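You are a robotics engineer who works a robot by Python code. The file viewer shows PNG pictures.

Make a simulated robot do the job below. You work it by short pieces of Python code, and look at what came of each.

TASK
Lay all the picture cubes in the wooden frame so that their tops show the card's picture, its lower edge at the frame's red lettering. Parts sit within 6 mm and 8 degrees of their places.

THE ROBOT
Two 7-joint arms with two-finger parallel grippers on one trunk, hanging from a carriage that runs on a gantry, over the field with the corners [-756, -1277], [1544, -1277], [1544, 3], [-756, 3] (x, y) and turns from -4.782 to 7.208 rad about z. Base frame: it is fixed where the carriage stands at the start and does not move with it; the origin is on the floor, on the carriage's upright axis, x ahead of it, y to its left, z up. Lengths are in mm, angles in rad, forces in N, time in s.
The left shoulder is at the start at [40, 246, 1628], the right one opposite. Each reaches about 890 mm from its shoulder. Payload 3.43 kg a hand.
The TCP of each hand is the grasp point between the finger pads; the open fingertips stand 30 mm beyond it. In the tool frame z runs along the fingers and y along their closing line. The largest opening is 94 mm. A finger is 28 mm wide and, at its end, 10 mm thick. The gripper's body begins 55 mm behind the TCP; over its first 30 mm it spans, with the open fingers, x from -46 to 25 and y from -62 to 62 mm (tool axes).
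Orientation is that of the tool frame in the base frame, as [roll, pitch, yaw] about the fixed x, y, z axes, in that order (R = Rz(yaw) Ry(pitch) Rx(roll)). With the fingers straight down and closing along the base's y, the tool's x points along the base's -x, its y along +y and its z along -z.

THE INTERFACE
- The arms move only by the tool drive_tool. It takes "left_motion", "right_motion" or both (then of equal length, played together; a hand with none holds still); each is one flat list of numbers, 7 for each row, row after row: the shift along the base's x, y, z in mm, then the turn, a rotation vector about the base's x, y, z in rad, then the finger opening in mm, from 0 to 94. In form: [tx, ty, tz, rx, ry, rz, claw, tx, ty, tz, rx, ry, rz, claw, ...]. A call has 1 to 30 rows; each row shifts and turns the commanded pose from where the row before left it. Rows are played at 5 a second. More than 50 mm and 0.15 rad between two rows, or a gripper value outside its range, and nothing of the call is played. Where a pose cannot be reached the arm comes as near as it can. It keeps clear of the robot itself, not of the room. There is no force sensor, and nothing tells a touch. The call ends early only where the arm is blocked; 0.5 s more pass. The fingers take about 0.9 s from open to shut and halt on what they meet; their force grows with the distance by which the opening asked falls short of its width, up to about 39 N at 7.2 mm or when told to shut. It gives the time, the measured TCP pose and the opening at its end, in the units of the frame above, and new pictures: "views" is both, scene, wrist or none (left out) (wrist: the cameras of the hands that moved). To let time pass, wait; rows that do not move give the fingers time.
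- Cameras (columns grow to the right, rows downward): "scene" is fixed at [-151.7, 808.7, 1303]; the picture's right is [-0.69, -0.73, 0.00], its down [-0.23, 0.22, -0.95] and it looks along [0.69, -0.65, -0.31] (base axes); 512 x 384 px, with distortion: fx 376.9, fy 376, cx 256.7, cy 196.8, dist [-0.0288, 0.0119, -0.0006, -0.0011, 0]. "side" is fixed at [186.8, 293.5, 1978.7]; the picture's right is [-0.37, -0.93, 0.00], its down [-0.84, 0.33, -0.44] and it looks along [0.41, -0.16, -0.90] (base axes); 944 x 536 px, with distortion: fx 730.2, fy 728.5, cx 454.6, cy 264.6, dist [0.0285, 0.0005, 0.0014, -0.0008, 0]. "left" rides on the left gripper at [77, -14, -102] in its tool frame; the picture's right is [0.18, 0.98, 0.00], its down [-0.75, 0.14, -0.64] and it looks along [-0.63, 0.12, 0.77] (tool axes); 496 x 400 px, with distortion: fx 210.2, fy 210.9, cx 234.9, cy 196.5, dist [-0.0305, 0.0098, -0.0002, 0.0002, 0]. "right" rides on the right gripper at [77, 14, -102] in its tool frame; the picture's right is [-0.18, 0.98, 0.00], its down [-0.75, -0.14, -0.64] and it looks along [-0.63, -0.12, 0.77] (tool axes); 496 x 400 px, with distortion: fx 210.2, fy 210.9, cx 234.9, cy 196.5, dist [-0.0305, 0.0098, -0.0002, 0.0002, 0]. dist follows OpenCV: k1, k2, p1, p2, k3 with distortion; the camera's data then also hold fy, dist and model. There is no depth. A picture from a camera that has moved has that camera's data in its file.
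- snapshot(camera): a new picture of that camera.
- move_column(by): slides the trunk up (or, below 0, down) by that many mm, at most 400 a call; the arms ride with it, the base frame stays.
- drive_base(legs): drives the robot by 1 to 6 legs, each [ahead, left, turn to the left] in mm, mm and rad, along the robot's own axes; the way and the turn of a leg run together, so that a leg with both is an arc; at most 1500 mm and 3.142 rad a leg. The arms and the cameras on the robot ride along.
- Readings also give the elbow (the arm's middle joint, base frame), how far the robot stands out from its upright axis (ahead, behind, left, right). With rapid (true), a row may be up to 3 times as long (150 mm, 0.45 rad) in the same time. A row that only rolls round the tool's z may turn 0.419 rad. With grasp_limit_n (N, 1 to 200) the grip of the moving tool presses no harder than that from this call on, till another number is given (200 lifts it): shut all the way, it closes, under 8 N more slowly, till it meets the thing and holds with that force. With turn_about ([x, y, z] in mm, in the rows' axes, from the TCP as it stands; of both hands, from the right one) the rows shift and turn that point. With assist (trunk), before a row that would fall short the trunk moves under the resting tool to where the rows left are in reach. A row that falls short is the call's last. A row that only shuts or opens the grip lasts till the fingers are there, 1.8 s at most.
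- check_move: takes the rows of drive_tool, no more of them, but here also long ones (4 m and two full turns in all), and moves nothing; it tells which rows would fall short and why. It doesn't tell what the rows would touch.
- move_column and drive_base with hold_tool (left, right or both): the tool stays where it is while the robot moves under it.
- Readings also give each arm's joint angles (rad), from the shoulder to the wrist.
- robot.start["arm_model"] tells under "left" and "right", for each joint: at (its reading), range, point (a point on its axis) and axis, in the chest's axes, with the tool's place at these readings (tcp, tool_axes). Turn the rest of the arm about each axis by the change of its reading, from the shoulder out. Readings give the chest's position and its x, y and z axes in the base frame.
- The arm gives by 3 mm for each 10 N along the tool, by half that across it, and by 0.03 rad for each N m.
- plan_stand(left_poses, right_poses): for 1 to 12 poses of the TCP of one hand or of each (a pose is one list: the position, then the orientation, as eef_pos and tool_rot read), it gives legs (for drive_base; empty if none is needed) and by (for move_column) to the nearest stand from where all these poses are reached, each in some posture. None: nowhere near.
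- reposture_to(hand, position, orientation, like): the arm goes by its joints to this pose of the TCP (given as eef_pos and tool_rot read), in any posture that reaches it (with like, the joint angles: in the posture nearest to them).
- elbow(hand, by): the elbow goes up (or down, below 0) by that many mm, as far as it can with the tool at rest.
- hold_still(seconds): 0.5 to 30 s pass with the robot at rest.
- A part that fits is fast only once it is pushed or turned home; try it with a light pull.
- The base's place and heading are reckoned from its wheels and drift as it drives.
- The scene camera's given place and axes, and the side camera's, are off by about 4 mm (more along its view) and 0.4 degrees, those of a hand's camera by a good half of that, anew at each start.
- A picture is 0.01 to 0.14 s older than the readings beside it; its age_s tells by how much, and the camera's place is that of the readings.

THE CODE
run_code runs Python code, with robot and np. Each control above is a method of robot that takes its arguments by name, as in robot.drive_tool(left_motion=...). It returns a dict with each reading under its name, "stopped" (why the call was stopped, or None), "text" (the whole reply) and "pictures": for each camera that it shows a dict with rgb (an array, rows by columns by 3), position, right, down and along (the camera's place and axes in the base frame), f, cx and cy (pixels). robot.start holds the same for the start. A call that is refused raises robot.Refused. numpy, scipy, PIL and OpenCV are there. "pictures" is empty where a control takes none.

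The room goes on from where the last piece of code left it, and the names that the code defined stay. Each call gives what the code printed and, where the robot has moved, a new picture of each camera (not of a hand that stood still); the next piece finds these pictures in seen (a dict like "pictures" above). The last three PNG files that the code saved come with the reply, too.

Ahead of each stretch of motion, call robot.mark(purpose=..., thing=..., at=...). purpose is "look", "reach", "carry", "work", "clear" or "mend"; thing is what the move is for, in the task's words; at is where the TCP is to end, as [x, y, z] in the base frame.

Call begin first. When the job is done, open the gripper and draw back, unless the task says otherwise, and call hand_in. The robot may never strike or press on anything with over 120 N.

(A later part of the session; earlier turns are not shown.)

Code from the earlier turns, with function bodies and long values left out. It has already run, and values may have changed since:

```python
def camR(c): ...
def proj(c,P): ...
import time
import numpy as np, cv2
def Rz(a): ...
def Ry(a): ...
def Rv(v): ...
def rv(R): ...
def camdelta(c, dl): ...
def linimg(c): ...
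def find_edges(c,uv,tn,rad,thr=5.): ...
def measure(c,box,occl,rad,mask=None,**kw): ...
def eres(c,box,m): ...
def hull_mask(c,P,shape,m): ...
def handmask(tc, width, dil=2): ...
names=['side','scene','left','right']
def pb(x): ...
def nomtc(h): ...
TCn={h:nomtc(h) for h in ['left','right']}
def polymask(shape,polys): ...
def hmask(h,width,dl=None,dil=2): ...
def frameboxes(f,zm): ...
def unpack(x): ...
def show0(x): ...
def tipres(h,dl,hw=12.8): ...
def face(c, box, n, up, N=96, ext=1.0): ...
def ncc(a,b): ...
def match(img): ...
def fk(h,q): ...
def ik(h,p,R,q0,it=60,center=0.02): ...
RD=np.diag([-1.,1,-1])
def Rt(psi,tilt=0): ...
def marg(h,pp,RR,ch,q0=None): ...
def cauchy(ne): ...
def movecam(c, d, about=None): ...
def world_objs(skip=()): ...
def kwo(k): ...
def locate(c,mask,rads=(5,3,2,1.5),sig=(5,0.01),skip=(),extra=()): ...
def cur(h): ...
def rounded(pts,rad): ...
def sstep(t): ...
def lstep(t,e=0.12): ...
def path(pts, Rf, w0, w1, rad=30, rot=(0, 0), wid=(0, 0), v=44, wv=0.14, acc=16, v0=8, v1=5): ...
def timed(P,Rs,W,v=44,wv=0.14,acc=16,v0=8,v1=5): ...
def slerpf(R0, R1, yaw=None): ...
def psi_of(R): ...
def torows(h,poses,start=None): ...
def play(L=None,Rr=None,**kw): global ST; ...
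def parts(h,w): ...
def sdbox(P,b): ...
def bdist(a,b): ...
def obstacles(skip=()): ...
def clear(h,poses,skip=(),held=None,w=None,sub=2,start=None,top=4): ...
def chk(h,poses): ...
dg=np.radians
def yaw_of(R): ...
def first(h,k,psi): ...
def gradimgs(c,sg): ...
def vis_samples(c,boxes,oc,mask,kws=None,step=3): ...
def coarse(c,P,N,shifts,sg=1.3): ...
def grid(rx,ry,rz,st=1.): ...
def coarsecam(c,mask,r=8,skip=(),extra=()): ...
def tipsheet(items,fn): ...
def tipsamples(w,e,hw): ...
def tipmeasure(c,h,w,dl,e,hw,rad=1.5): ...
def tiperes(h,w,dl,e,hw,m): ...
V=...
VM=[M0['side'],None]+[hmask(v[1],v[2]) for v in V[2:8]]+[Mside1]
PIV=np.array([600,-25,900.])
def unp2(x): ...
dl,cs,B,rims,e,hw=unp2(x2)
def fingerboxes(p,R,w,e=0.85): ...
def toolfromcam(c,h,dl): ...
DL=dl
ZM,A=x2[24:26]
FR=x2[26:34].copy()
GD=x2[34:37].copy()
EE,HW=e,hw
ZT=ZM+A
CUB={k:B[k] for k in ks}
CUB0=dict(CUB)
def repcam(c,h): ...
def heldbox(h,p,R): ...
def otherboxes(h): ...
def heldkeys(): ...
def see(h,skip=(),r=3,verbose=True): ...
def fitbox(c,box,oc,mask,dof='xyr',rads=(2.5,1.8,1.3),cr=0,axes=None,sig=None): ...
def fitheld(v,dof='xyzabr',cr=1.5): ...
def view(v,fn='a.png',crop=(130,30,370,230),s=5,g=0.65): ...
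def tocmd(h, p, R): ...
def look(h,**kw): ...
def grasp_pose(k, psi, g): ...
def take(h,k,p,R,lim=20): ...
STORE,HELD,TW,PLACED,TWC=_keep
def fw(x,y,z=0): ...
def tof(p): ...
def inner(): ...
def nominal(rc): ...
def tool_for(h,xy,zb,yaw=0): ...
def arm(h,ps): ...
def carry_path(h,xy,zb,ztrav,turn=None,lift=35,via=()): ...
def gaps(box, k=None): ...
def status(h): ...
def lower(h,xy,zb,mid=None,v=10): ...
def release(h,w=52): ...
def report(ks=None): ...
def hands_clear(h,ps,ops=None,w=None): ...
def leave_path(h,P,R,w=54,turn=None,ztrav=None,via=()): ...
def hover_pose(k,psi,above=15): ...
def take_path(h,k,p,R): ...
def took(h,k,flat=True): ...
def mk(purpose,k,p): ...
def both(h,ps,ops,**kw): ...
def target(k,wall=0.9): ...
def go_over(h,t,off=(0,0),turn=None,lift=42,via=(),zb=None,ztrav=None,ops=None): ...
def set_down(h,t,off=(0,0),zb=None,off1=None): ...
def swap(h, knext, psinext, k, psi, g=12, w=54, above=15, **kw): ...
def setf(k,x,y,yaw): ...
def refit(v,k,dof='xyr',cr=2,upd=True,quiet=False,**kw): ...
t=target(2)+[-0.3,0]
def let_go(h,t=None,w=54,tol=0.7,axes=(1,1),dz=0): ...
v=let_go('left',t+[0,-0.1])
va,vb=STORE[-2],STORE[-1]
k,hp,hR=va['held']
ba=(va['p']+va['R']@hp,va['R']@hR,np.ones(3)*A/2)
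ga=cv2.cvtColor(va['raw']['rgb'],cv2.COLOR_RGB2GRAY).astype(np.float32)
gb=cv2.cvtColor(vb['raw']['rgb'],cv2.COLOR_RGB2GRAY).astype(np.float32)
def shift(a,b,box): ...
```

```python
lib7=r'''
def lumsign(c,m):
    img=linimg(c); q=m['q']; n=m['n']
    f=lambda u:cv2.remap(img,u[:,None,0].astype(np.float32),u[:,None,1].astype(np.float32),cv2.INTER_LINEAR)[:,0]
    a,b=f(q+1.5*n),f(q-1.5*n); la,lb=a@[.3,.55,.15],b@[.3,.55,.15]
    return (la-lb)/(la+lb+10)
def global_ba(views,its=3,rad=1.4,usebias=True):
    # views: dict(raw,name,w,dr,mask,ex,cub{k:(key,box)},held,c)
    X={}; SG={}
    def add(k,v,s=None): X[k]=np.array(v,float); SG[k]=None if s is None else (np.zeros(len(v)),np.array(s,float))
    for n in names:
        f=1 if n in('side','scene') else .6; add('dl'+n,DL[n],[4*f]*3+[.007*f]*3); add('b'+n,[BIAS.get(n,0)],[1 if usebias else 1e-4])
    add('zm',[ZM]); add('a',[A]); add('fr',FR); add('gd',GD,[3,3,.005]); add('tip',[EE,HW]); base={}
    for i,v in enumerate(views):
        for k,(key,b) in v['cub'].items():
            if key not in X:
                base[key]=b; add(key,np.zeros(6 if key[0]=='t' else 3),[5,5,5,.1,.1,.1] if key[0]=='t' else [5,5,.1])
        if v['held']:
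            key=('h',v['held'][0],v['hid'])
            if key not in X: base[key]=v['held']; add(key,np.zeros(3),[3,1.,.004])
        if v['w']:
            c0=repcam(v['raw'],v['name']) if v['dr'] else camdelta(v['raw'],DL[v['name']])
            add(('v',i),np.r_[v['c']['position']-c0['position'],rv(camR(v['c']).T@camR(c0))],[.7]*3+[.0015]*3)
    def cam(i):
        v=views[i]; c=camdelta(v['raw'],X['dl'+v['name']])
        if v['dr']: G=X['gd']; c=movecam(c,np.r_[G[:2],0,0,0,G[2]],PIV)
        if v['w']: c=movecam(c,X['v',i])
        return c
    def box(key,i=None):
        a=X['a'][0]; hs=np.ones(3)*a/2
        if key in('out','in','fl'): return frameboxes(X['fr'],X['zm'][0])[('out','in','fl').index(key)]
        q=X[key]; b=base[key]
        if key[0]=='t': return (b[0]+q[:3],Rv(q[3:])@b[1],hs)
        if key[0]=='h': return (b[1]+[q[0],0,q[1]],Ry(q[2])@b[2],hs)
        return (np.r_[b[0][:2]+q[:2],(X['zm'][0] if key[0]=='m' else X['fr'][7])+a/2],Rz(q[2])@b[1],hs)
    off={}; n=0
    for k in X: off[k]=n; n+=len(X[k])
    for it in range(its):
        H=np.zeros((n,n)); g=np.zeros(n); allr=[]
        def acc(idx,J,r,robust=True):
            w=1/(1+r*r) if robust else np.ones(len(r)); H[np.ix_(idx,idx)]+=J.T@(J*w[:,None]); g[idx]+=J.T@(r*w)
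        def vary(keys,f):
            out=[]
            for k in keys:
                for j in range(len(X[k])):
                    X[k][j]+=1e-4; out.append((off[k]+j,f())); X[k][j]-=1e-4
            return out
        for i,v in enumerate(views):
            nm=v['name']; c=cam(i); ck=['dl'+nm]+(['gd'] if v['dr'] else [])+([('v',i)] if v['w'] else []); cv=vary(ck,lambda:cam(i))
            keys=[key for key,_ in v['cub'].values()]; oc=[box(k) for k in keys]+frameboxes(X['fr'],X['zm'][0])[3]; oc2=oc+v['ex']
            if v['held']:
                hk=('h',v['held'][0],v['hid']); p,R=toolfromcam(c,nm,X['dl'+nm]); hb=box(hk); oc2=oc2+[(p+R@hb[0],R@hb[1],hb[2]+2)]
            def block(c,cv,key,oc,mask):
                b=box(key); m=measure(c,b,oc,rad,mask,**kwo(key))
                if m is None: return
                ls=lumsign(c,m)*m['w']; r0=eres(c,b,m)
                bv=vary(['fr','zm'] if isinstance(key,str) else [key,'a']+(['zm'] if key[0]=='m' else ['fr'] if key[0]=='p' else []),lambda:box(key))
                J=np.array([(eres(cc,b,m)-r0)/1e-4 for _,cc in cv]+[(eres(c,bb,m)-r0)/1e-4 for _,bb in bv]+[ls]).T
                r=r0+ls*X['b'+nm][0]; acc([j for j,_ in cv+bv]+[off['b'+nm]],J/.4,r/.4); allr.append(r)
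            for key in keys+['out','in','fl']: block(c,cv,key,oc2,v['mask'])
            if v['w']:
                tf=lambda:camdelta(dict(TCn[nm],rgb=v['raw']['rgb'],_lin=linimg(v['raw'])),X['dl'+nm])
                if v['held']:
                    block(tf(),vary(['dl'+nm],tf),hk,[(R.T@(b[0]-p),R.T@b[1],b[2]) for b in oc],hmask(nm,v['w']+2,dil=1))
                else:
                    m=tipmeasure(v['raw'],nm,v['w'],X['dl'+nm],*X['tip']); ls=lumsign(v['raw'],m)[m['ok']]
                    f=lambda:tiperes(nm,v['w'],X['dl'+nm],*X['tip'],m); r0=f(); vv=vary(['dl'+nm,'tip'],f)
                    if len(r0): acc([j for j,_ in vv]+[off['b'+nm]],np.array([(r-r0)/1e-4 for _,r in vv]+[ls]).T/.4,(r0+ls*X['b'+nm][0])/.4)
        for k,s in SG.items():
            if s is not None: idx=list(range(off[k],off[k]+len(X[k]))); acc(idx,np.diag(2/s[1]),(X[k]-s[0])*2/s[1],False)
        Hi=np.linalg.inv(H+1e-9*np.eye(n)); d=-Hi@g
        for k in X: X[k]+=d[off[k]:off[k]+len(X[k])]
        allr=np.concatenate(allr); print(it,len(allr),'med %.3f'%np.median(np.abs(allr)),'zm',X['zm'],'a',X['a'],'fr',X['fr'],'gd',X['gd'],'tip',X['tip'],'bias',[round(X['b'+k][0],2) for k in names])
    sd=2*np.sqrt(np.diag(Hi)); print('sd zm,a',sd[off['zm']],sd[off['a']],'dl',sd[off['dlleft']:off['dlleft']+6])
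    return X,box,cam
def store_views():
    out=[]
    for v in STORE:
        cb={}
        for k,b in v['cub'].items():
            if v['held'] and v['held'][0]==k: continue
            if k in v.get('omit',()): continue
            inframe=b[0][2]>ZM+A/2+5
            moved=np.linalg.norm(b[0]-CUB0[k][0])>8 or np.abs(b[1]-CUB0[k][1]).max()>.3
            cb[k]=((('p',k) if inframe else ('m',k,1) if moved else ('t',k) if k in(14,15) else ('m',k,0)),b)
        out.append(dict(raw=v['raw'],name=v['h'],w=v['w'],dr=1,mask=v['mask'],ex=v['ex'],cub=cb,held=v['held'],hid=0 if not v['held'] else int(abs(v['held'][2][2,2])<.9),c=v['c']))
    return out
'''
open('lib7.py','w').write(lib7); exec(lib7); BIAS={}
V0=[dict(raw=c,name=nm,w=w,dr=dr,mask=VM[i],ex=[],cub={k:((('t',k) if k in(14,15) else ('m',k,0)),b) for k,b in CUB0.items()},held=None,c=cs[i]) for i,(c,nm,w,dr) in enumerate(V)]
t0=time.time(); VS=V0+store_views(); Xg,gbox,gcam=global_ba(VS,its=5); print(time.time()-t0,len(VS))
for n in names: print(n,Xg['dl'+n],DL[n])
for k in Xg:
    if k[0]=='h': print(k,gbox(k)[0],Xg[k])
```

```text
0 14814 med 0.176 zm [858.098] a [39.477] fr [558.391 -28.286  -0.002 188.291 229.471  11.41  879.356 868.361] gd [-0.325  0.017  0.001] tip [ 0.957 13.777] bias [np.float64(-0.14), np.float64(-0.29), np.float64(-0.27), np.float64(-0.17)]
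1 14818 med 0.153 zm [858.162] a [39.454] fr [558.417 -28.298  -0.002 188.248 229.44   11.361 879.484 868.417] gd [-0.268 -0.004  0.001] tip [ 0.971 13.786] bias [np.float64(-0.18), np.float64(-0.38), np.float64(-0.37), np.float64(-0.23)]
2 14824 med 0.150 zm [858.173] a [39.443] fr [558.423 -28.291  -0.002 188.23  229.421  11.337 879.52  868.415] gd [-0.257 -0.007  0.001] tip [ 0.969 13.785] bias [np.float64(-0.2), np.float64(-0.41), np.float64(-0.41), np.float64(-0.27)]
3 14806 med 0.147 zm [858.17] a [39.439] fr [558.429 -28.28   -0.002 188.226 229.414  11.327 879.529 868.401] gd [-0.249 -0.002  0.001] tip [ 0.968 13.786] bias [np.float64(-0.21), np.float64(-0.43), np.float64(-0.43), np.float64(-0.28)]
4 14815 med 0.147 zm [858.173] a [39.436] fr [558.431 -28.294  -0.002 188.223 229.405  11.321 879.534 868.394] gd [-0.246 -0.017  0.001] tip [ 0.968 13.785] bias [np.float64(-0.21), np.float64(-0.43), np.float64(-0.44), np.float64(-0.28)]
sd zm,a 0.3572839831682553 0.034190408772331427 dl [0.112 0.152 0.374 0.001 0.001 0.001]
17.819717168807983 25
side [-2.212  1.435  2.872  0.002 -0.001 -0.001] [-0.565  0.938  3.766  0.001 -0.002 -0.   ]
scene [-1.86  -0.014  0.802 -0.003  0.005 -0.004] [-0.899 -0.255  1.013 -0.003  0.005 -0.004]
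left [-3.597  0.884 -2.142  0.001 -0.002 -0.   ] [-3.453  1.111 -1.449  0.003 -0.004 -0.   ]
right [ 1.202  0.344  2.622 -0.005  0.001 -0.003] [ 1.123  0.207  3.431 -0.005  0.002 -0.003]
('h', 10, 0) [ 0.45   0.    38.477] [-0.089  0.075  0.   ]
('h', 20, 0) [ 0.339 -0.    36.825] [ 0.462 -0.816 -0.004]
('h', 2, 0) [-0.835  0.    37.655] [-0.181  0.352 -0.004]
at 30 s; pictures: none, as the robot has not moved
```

```python
def adopt(X,box):
    global ZM,A,FR,GD,EE,HW,ZT
    for n in names: DL[n]=X['dl'+n].copy(); BIAS[n]=X['b'+n][0]
    ZM=X['zm'][0]; A=X['a'][0]; FR=X['fr'].copy(); GD=X['gd'].copy(); EE,HW=X['tip']; ZT=ZM+A
    for k in CUB:
        for key in([('p',k)] if k in PLACED else [('m',k,1),('m',k,0),('t',k)]):
            if key in X: CUB[k]=box(key); break
        for key in(('m',k,0),('t',k)):
            if key in X: CUB0[k]=box(key)
adopt(Xg,gbox); report()
_measure0=measure; USEB=[True]
def measure(c,box,occl,rad,mask=None,**kw):
    m=_measure0(c,box,occl,rad,mask,**kw)
    if m is not None and USEB[0] and 'bias' in c: m['q']=m['q']-m['n']*(lumsign(c,m)*c['bias'])[:,None]
    return m
def repcam(c,h):
    d=movecam(camdelta(c,DL[h]),np.r_[GD[:2],0,0,0,GD[2]],PIV); d['bias']=BIAS[h]; return d
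v=look('left')
swap('left',1,6,15,40)
t=target(15)
v=go_over('right',t,(-1.5,1.5)); refit(v,2,cr=0); status('right'); view(v,crop=(110,10,370,230),s=4)
```

```text
10 (0, 4) [ 61.69 -83.19] off nominal [-0.  -0.9] yaw 0.57 gaps [1.2 0.9 1.9 0.3]
  20 (0, 3) [ 62.03 -41.57] off nominal [ 0.3 -0.4] yaw -0.32 gaps [  0.9 125.  125.1   1.9]
  2 (1, 4) [ 21.   -82.51] off nominal [ 0.4 -0.2] yaw -0.49 gaps [  0.9  83.9 166.    1. ]
see left: n=911 med=0.22 vis-read [ 0.56  0.86 -0.5 ] [ 0.002 -0.     0.   ] tool-cmd [ 2.2  -0.92 -0.24] [ 0.004 -0.002  0.002]
 cube 15: n=146 med=0.23 moved [-0.08 -0.16  0.  ] [ 0.   -0.   -0.89] sd [0.11 0.1  0.01] 
 leave n 13 turn 6 clear [(6.9, ('tip', 2), 0), (8.0, ('fing', 2), 0), (9.1, ('tip', 20), 0), (9.9, ('fing', 20), 0)] every row is in reach
 take clear [(7.0, ('tip', 15), 2), (7.0, ('fing', 15), 2), (20.6, ('fing', 17), 2)]
 hands (76, 'wrist', 'body', 0)
t=33.4 left n=13 read-cmd [ 3.5  0.6 -0.8] [-0.001 -0.002  0.001] w 54.2 q [ 0.09  0.13 -0.18  1.13 -0.39 -1.16  0.63] cz 1628.3
t=33.4 right n=13 read-cmd [ 0.2 -1.3 -1.1] [ 0.002  0.001 -0.002] w 39.3 q [-0.44 -0.09  0.27  1.51 -0.06 -1.07 -0.9 ] cz 1628.3
see right: n=605 med=0.26 vis-read [-0.1  -0.53 -0.27] [-0.     0.001 -0.002] tool-cmd [-0.4  -0.49 -1.32] [ 0.003 -0.001 -0.001]
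 cube was at [ 1.07  0.23 37.68] skew [ 0.19 -2.06 -0.46]
 held 15: n=113 med=0.32 at [ 0.79  0.   37.68] was [ 1.07  0.   37.68] skew [-0.   -2.06 -0.  ] sd [0.097]
 carry n 10 turn -38 clear [(7.2, ('held', 2), 9), (27.5, ('held', 17), 3), (28.0, ('held', 16), 5), (29.8, ('held', 18), 7)] every row is in reach
 hands (99,)
t=35.7 right n=10 read-cmd [-0.6 -1.2  2. ] [0.001 0.004 0.004] w 39.3 q [-0.65 -0.14 -0.47  1.68  0.78 -1.04 -0.39] cz 1628.2
see right: n=815 med=0.16 vis-read [-0.89 -0.15  0.93] [ 0.    -0.    -0.001] tool-cmd [-0.09 -0.27  2.03] [0.001 0.003 0.006]
 held 15: n=112 med=0.25 at [ 0.77 -0.   37.68] was [ 0.79  0.   37.68] skew [-0.   -2.06 -0.  ] sd [0.092]
 held in frame [-22.1  -81.09] bottom-floor 47.79 tips-tops 35.11 rot [-0.04  0.31  0.43] gaps far/near/left/right [  3.2  40.7 164.6   2.4]
 cube 2: n=23 med=0.07 moved [-0.26  0.14  0.  ] [0.   0.   0.12] sd [0.21 0.7  0.02] WEAK
 held in frame [-22.1  -81.09] bottom-floor 47.79 tips-tops 35.11 rot [-0.04  0.31  0.43] gaps far/near/left/right [  3.2  40.7 164.6   2.4]
at 36 s; pictures: scene, right, left, side, a.png
```

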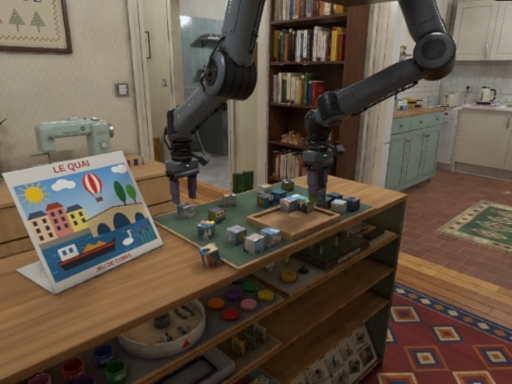

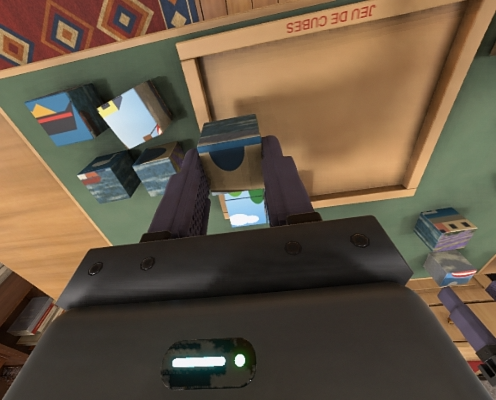

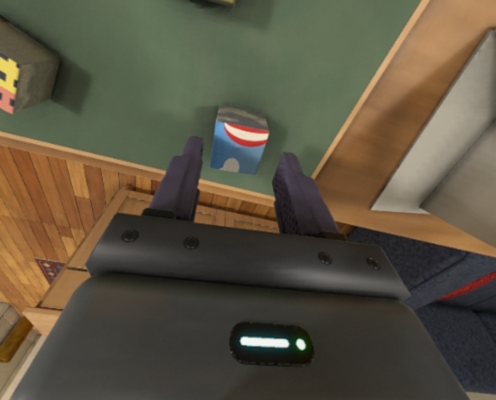

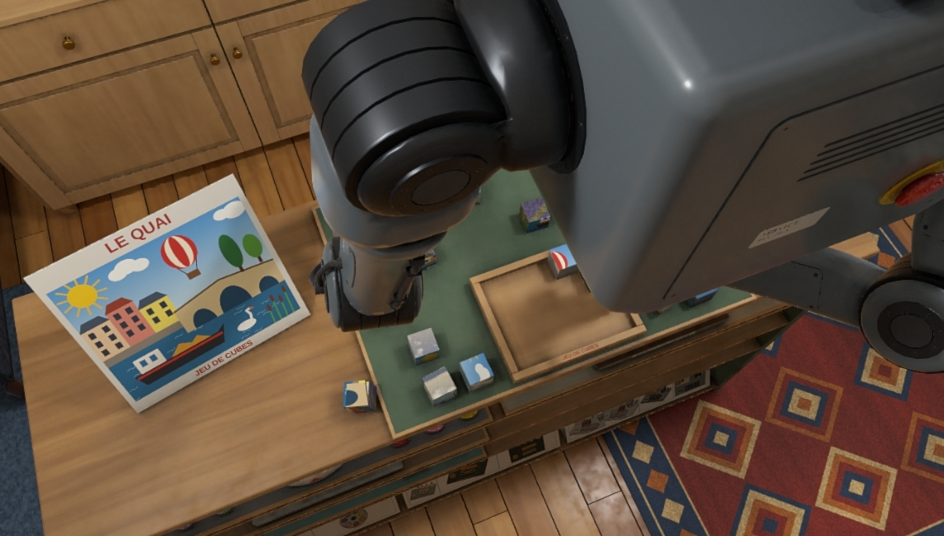

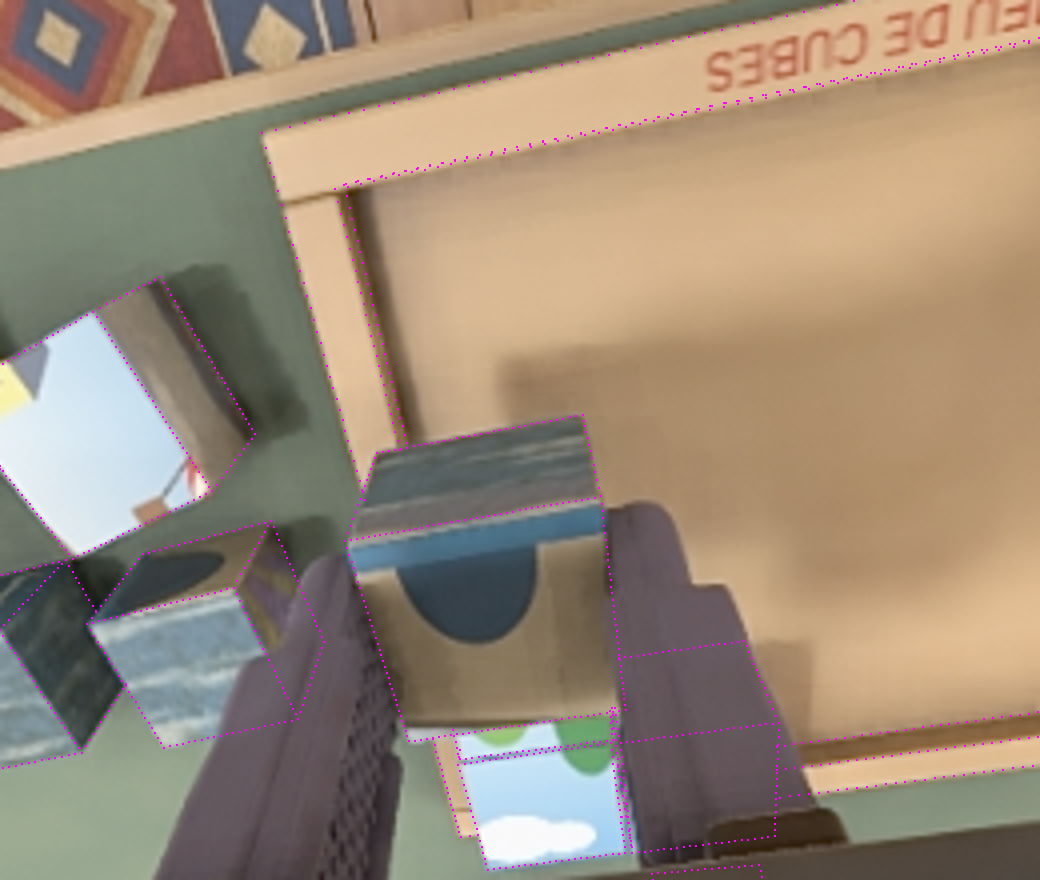

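```python
h='right'; p,R=v['p'],v['R']; O,oc=world_objs(heldkeys())
for start in(0,-2):
    b0=(p+R@HELD[h][1],R@Ry(dg(start))@np.round(HELD[h][2]),np.ones(3)*A/2)
    for dof in('xb','xzb'):
        b,ne,md,sd=fitbox(v['c'],b0,oc,hmask(h,41,dil=1),dof,cr=1,axes=R,sig=[1,.5,1,.01,.05,.01]); print(start,dof,ne,round(md,2),R.T@(b[0]-p),np.degrees(rv(R.T@b[1]@np.round(HELD[h][2]).T)),sd)
view(v,crop=(185,100,285,205),s=9)
```

```text
0 xb 115 0.12 [ 0.516 -0.    37.676] [ 0.    -0.106 -0.   ] [0.078 0.003]
0 xzb 114 0.13 [ 0.446 -0.    37.84 ] [ 0.    -0.087  0.   ] [0.193 0.423 0.003]
-2 xb 111 0.19 [ 0.819 -0.    37.676] [-0.    -1.701 -0.   ] [0.081 0.004]
-2 xzb 112 0.19 [ 0.986 -0.    37.273] [-0.    -1.759 -0.   ] [0.21  0.471 0.004]
at 36 s; pictures: a.png
```

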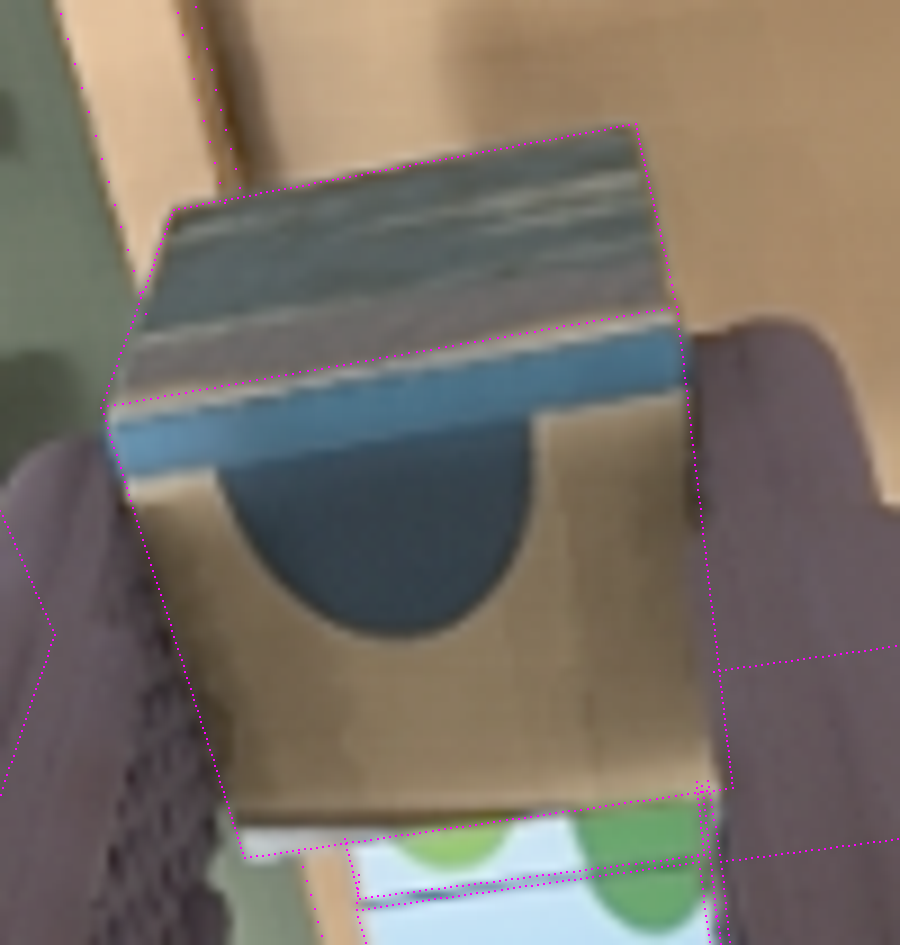

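```python
HELD[h]=(15,np.array([0.5,0,37.7]),np.round(HELD[h][2]))
for s_ in STORE:
    if s_['held'] and s_['held'][0]==15: s_['held']=HELD[h]
    if 15 in s_['cub']: b=s_['cub'][15]; s_['cub'][15]=(b[0],Rz(yaw_of(b[1])),b[2])
b=CUB0[15]; CUB0[15]=(b[0],Rz(yaw_of(b[1])),b[2])
status(h)
t=target(15)+[0.4,-0.2]
v=set_down('right',t,(-1.6,1.6),zb=FR[7]+0.6); view(v,crop=(150,60,350,230),s=5)
```

```text
held in frame [-21.83 -81.09] bottom-floor 47.76 tips-tops 35.11 rot [-0.04  2.38  0.43] gaps far/near/left/right [  2.3  40.3 164.6   2.4]
t=37.3 right n=7 read-cmd [-0.9 -0.8  2.2] [0.001 0.001 0.002] w 39.3 q [-0.61 -0.13 -0.4   1.52  0.55 -0.9  -0.19] cz 1628.7
see right: n=706 med=0.22 vis-read [ 0.31 -1.29  0.02] [-0.001 -0.001  0.   ] tool-cmd [-1.62  0.05  1.24] [-0.001  0.     0.005]
 held 15: n=116 med=0.12 at [ 0.61 -0.   37.7 ] was [ 0.5  0.  37.7] skew [0. 0. 0.] sd [0.06]
 held in frame [-21.89 -82.72] bottom-floor -0.19 tips-tops -12.30 rot [-0.11 -0.12 -0.08] gaps far/near/left/right [  3.2  41.1 166.3   0.9]
at 37 s; pictures: scene, right, side, a.png
```

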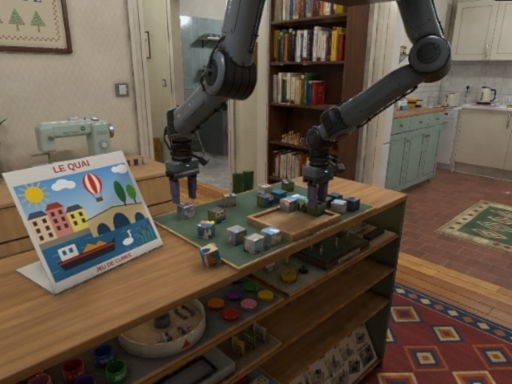

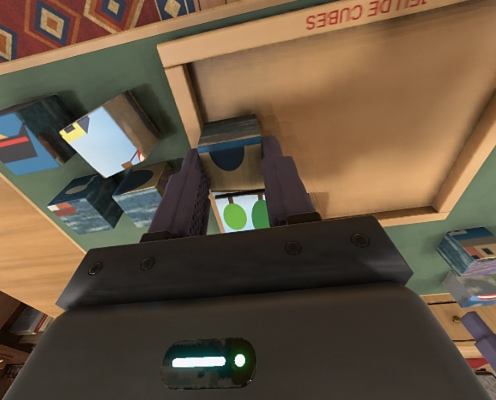

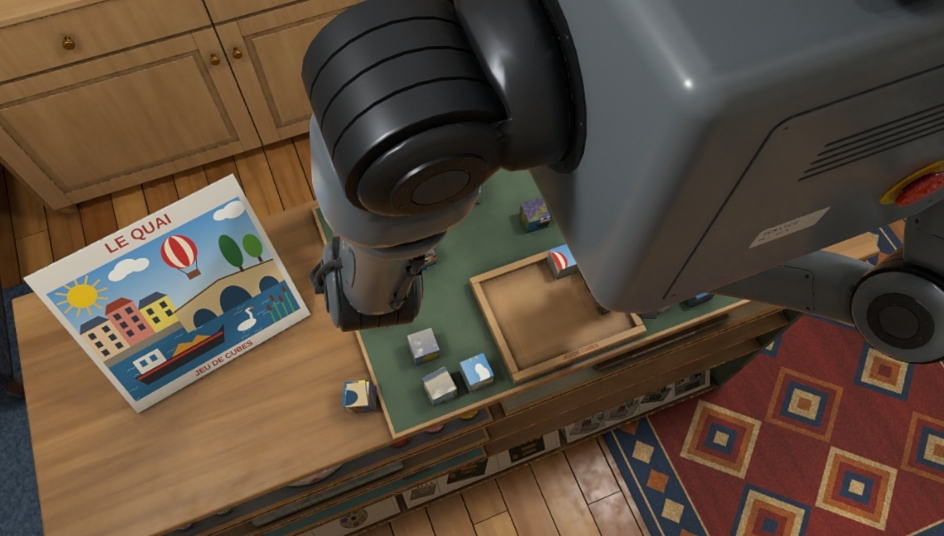

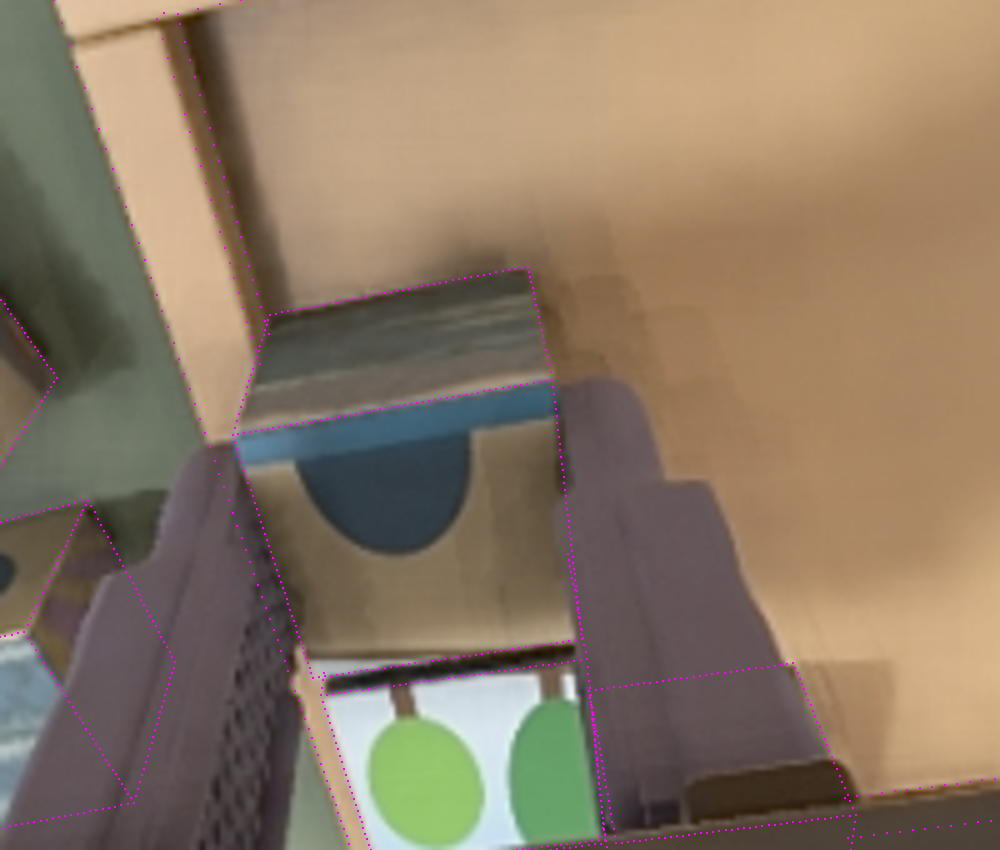

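```python
def set_down(h,t,off=(0,0),zb=None,off1=None):
    off=np.array(off,float); off1=off if off1 is None else np.array(off1,float)
    z1=FR[7]+0.4 if zb is None else zb; b=heldbox(h,*TW[h]); z0=b[0][2]-A/2
    mid=[]
    if z0>FR[7]+A+1: mid.append((t+off1,FR[7]+A+0.5))
    if z1<FR[6]-6: mid+= [(t+off,FR[6]+1),(t+off*0.9,FR[6]-2),(t,z1+2.5)]
    else: mid+=[(t+off,z1+10),(t,z1+3)]
    ps=lower(h,t,z1,mid=mid,v=12); play(**arm(h,ps))
    v=look(h); fitheld(v,'x',cr=1); status(h); return v
v=let_go('right',np.array([-19.7,-82.7]),dz=0.3); view(v,crop=(150,60,350,230),s=5)
```

```text
snug [2.2 0.  0.3]
t=38.2 right n=2 read-cmd [-0.3 -0.9 -0.5] [0.001 0.001 0.002] w 54.0 q [-0.6  -0.14 -0.4   1.51  0.55 -0.9  -0.19] cz 1628.5
see right: n=727 med=0.21 vis-read [ 0.27 -0.47  0.17] [ 0.001 -0.001 -0.002] tool-cmd [-0.66 -1.   -0.51] [0.001 0.002 0.004]
 cube 15: n=172 med=0.20 moved [-1.88  0.05  0.  ] [ 0.    0.   -0.02] sd [0.06 0.09 0.01] 
  15 (2, 4) [-21.58 -82.65] off nominal [-1.  -0.3] yaw -0.09 gaps [  2.9  41.5 166.3   1. ]
at 38 s; pictures: scene, right, side, a.png
```

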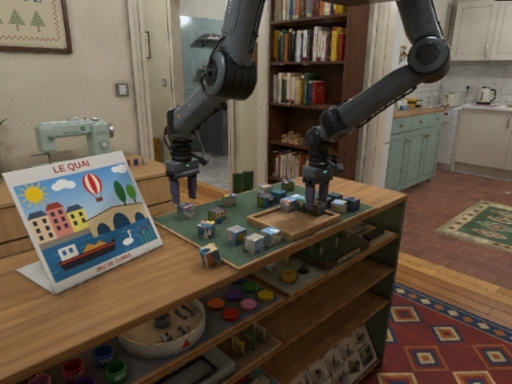

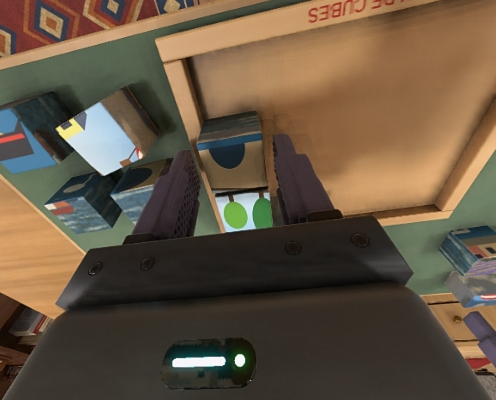

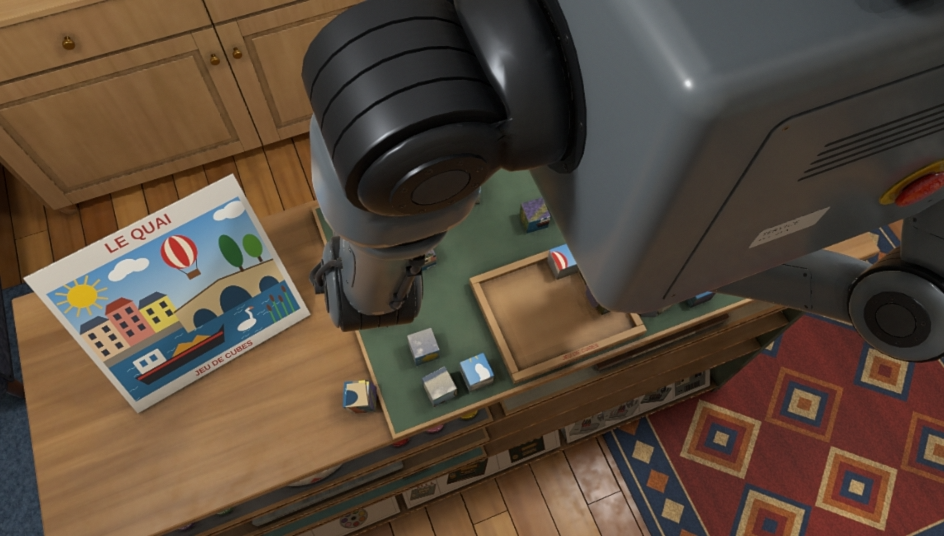

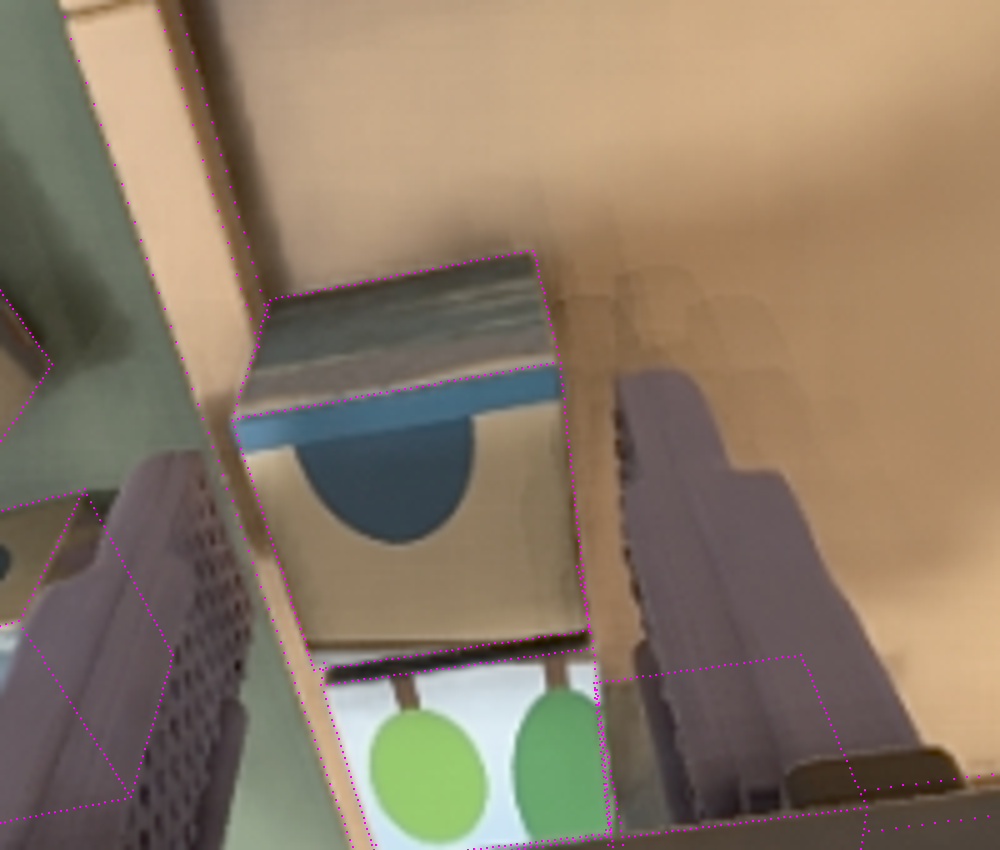

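```python
MEAN={'left':np.array([0.5,-0.5,-0.4]),'right':np.array([-0.5,-1.1,-0.4])}
def set_down(h,t,off=(0,0),zb=None,off1=None):
    off=np.array(off,float); off1=off if off1 is None else np.array(off1,float)
    z1=FR[7]+1.3 if zb is None else zb; b=heldbox(h,*TW[h]); z0=b[0][2]-A/2
    # part of the hover's tracking error fades on the way down
    ex=0.5*((TW[h][0]-TWC[h][0])-MEAN[h]); ex[:2]*=0.5; ef=Rz(-FR[2])@ex
    mid=[]
    if z0>FR[7]+A+1: mid.append((t+off1,FR[7]+A+0.5))
    t=t+ef[:2]; z1=z1+ef[2]
    if z1<FR[6]-6: mid+= [(t+off,FR[6]+1),(t+off*0.9,FR[6]-2),(t,z1+2)]
    else: mid+=[(t+off,z1+10),(t,z1+3)]
    ps=lower(h,t,z1,mid=mid,v=12); play(**arm(h,ps))
    v=look(h); fitheld(v,'x',cr=1); status(h); return v
p,R=grasp_pose(18,dg(104),12)
for w in(46,48):
    print(w,clear('right',[(p,R,w)],start=(p,R,w),top=3),clear('right',[(p+R[:,1]*1,R,w)],start=(p+R[:,1]*1,R,w),top=3))
swap('right',18,104,1,6,w=47)
t=target(1)
v=go_over('left',t,(-1.5,1.0)); refit(v,20,cr=0);refit(v,10,cr=0);refit(v,2,cr=0); status('left'); view(v,crop=(110,10,370,230),s=4)
```

```text
46 [(0.2, ('fing', 16), 0), (3.1, ('tip', 16), 0), (3.3, ('tip', 18), 0)] [(1.1, ('fing', 16), 0), (2.3, ('tip', 18), 0), (2.3, ('fing', 18), 0)]
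48 [(-0.8, ('fing', 16), 0), (2.1, ('tip', 16), 0), (4.3, ('tip', 18), 0)] [(0.2, ('fing', 16), 0), (3.1, ('tip', 16), 0), (3.3, ('tip', 18), 0)]
 cube 1: n=130 med=0.21 moved [-0.09  0.    0.  ] [ 0.    0.   -0.13] sd [0.14 0.1  0.01] 
 leave n 16 turn 104 clear [(7.2, ('tip', 15), 0), (8.3, ('tip', 2), 0), (8.7, ('fing', 15), 0), (9.6, ('fing', 2), 0)] every row is in reach
 take clear [(6.3, ('tip', 1), 1), (6.3, ('fing', 1), 3), (27.5, ('tip', 'mat'), 3)]
 hands (99,)
t=41.8 left n=16 read-cmd [2.2 0.6 0.2] [-0.003 -0.001  0.002] w 38.8 q [ 0.13  0.13 -0.23  1.   -0.33 -1.08  0.62] cz 1628.0
t=41.8 right n=16 read-cmd [ 0.3 -1.2  0.7] [ 0.001 -0.     0.005] w 46.7 q [-0.52  0.5  -0.72  1.72  0.03 -1.02 -0.99] cz 1628.0
see left: n=49 med=0.31 vis-read [-1.18  0.67 -0.39] [ 0.     0.001 -0.   ] tool-cmd [ 0.75  0.96 -0.41] [-0.001  0.     0.003]
 cube was at [-2.23  0.04 37.47] skew [-0.02 -0.13  0.42]
 held 1: n=93 med=0.30 at [-1.64  0.   37.47] was [-2.23  0.   37.47] skew [ 0.   -0.13 -0.  ] sd [0.132]
 carry n 15 turn 84 clear [(5.8, ('held', 20), 14), (28.2, ('held', 8), 4), (33.2, ('tip', 20), 14), (33.8, ('held', 'rim1'), 14)] every row is in reach
 hands (33, 'wrist', 'wrist', 14)
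t=45.2 left n=15 read-cmd [ 1.3 -1.4  1.2] [ 0.001 -0.001  0.002] w 38.8 q [-0.28 -0.05 -0.8   1.44  0.68 -1.2   1.7 ] cz 1628.2
see left: n=866 med=0.17 vis-read [-1.32 -0.08 -0.32] [0.001 0.    0.001] tool-cmd [ 0.56 -0.82  1.09] [ 0.002 -0.001  0.   ]
 held 1: n=109 med=0.16 at [-2.03  0.   37.47] was [-1.64  0.   37.47] skew [ 0.   -0.13 -0.  ] sd [0.077]
 held in frame [60.48 -0.32] bottom-floor 45.94 tips-tops 33.68 rot [ 0.12  0.02 -0.15] gaps far/near/left/right [  2.5 123.5  83.9   1.6]
 cube 20: n=117 med=0.10 moved [0.24 0.05 0.  ] [0.   0.   0.19] sd [0.09 0.07 0.01] 
 cube 10: n=98 med=0.10 moved [0.07 0.19 0.  ] [ 0.   0.  -0.3] sd [0.06 0.08 0.01] 
 cube 2: n=116 med=0.30 moved [-0.12  0.28  0.  ] [0.   0.   0.79] sd [0.13 0.08 0.01] 
 held in frame [60.48 -0.32] bottom-floor 45.94 tips-tops 33.68 rot [ 0.12  0.02 -0.15] gaps far/near/left/right [  2.5 123.5  83.9   1.6]
at 45 s; pictures: scene, right, left, side, a.png
```

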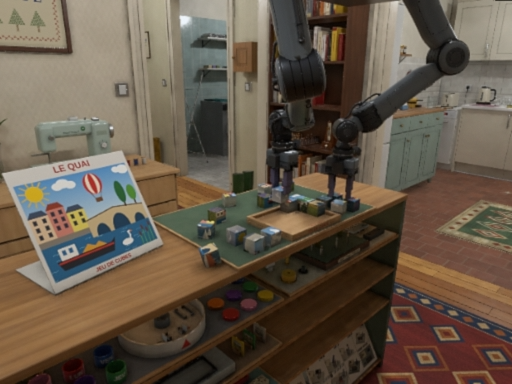

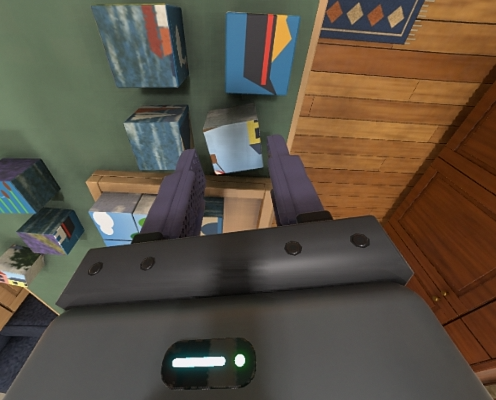

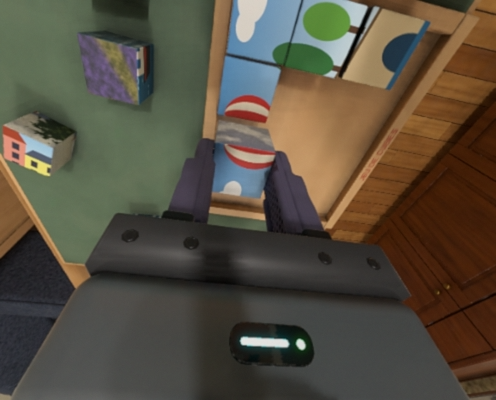

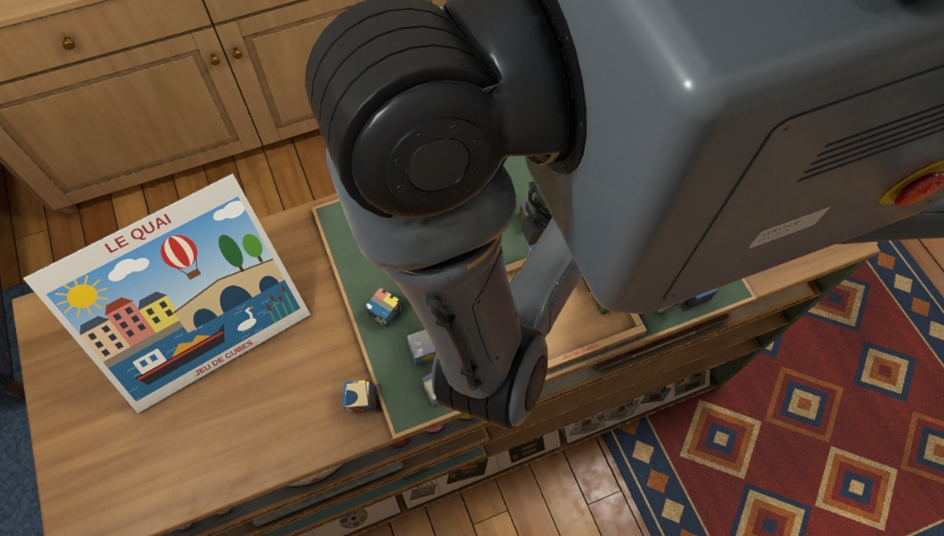

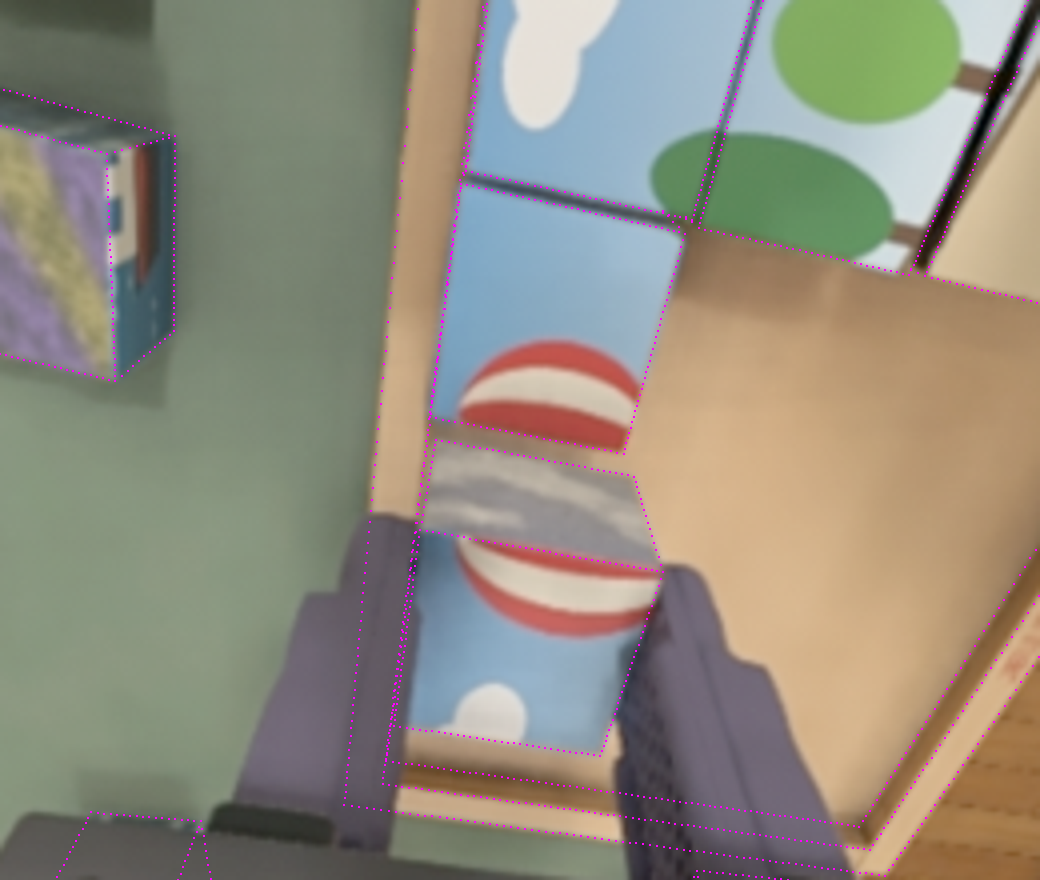

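```python
def finish(h,t,w=54,tol=0.6,axes=(1,1),zrel=0.3):
    k=HELD[h][0]; b=heldbox(h,*TW[h]); p,R,w0=cur(h); z=b[0][2]-A/2-FR[7]
    e=(t-tof(b[0])[:2])*axes; d=np.zeros(3); ps=[]
    if np.abs(e).max()>tol:
        d=Rz(FR[2])@np.r_[e,max(0,0.9-z)]; ps.append((p+d,R,w0))
    if z+d[2]>zrel+0.6 or ps:
        d=d+[0,0,zrel-z-d[2]]; ps.append((p+d,R,w0))
    print(' finish',d.round(1),len(ps))
    if ps: mk('carry',k,p+d); play(**arm(h,ps))
    if ps: look(h,verbose=False); status(h); b=heldbox(h,*TW[h])
    mk('clear',k,p+d); play(**arm(h,[(p+d,R,w)]))
    HELD[h]=None; CUB[k]=(np.r_[b[0][:2],FR[7]+A/2],Rz(yaw_of(b[1])),b[2]); PLACED.append(k)
    v=look(h,skip=[k]); refit(v,k,cr=1); report([k]); return v
t=target(1)+[0.1,0]
v=set_down('left',t,(-1.6,1.2))
v=finish('left',t); view(v,crop=(110,10,370,230),s=4)
```

```text
t=47.0 left n=7 read-cmd [ 1.5 -0.3 -0.9] [ 0.003 -0.    -0.001] w 38.8 q [-0.27 -0.12 -0.68  1.26  0.55 -1.06  1.73] cz 1628.2
see left: n=835 med=0.18 vis-read [-0.97 -0.36 -0.33] [ 0.001 -0.    -0.001] tool-cmd [ 0.68  0.01 -0.57] [ 0.004 -0.001 -0.004]
 held 1: n=70 med=0.14 at [-1.82  0.   37.47] was [-2.03  0.   37.47] skew [-0.   -0.13 -0.  ] sd [0.089]
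 held in frame [62.41  0.62] bottom-floor 0.38 tips-tops -11.88 rot [ 0.11  0.02 -0.23] gaps far/near/left/right [  0.6 125.4  82.9   2.5]
 finish [-0.1 -0.6 -0.1] 2
t=47.5 left n=2 read-cmd [ 0.8 -0.3 -1.7] [ 0.003 -0.    -0.001] w 38.8 q [-0.27 -0.12 -0.68  1.26  0.56 -1.06  1.73] cz 1628.2
 held in frame [61.45 -0.27] bottom-floor 0.29 tips-tops -11.97 rot [ 0.14  0.01 -0.24] gaps far/near/left/right [  1.5 124.4  83.8   1.6]
t=48.5 left n=1 read-cmd [ 1.  -0.3 -1.6] [ 0.003 -0.    -0.001] w 54.0 q [-0.27 -0.12 -0.68  1.26  0.56 -1.06  1.73] cz 1628.2
see left: n=909 med=0.20 vis-read [-0.56  0.22  0.29] [ 0.001  0.001 -0.001] tool-cmd [ 0.17 -0.31 -0.51] [ 0.004 -0.001 -0.004]
 cube 1: n=110 med=0.12 moved [0.53 0.11 0.  ] [ 0.    0.   -0.21] sd [0.11 0.08 0.01] 
  1 (0, 2) [61.98 -0.16] off nominal [ 0.3 -0.2] yaw -0.45 gaps [  0.9 124.9  83.7   1.7]
at 49 s; pictures: scene, left, side, a.png
```

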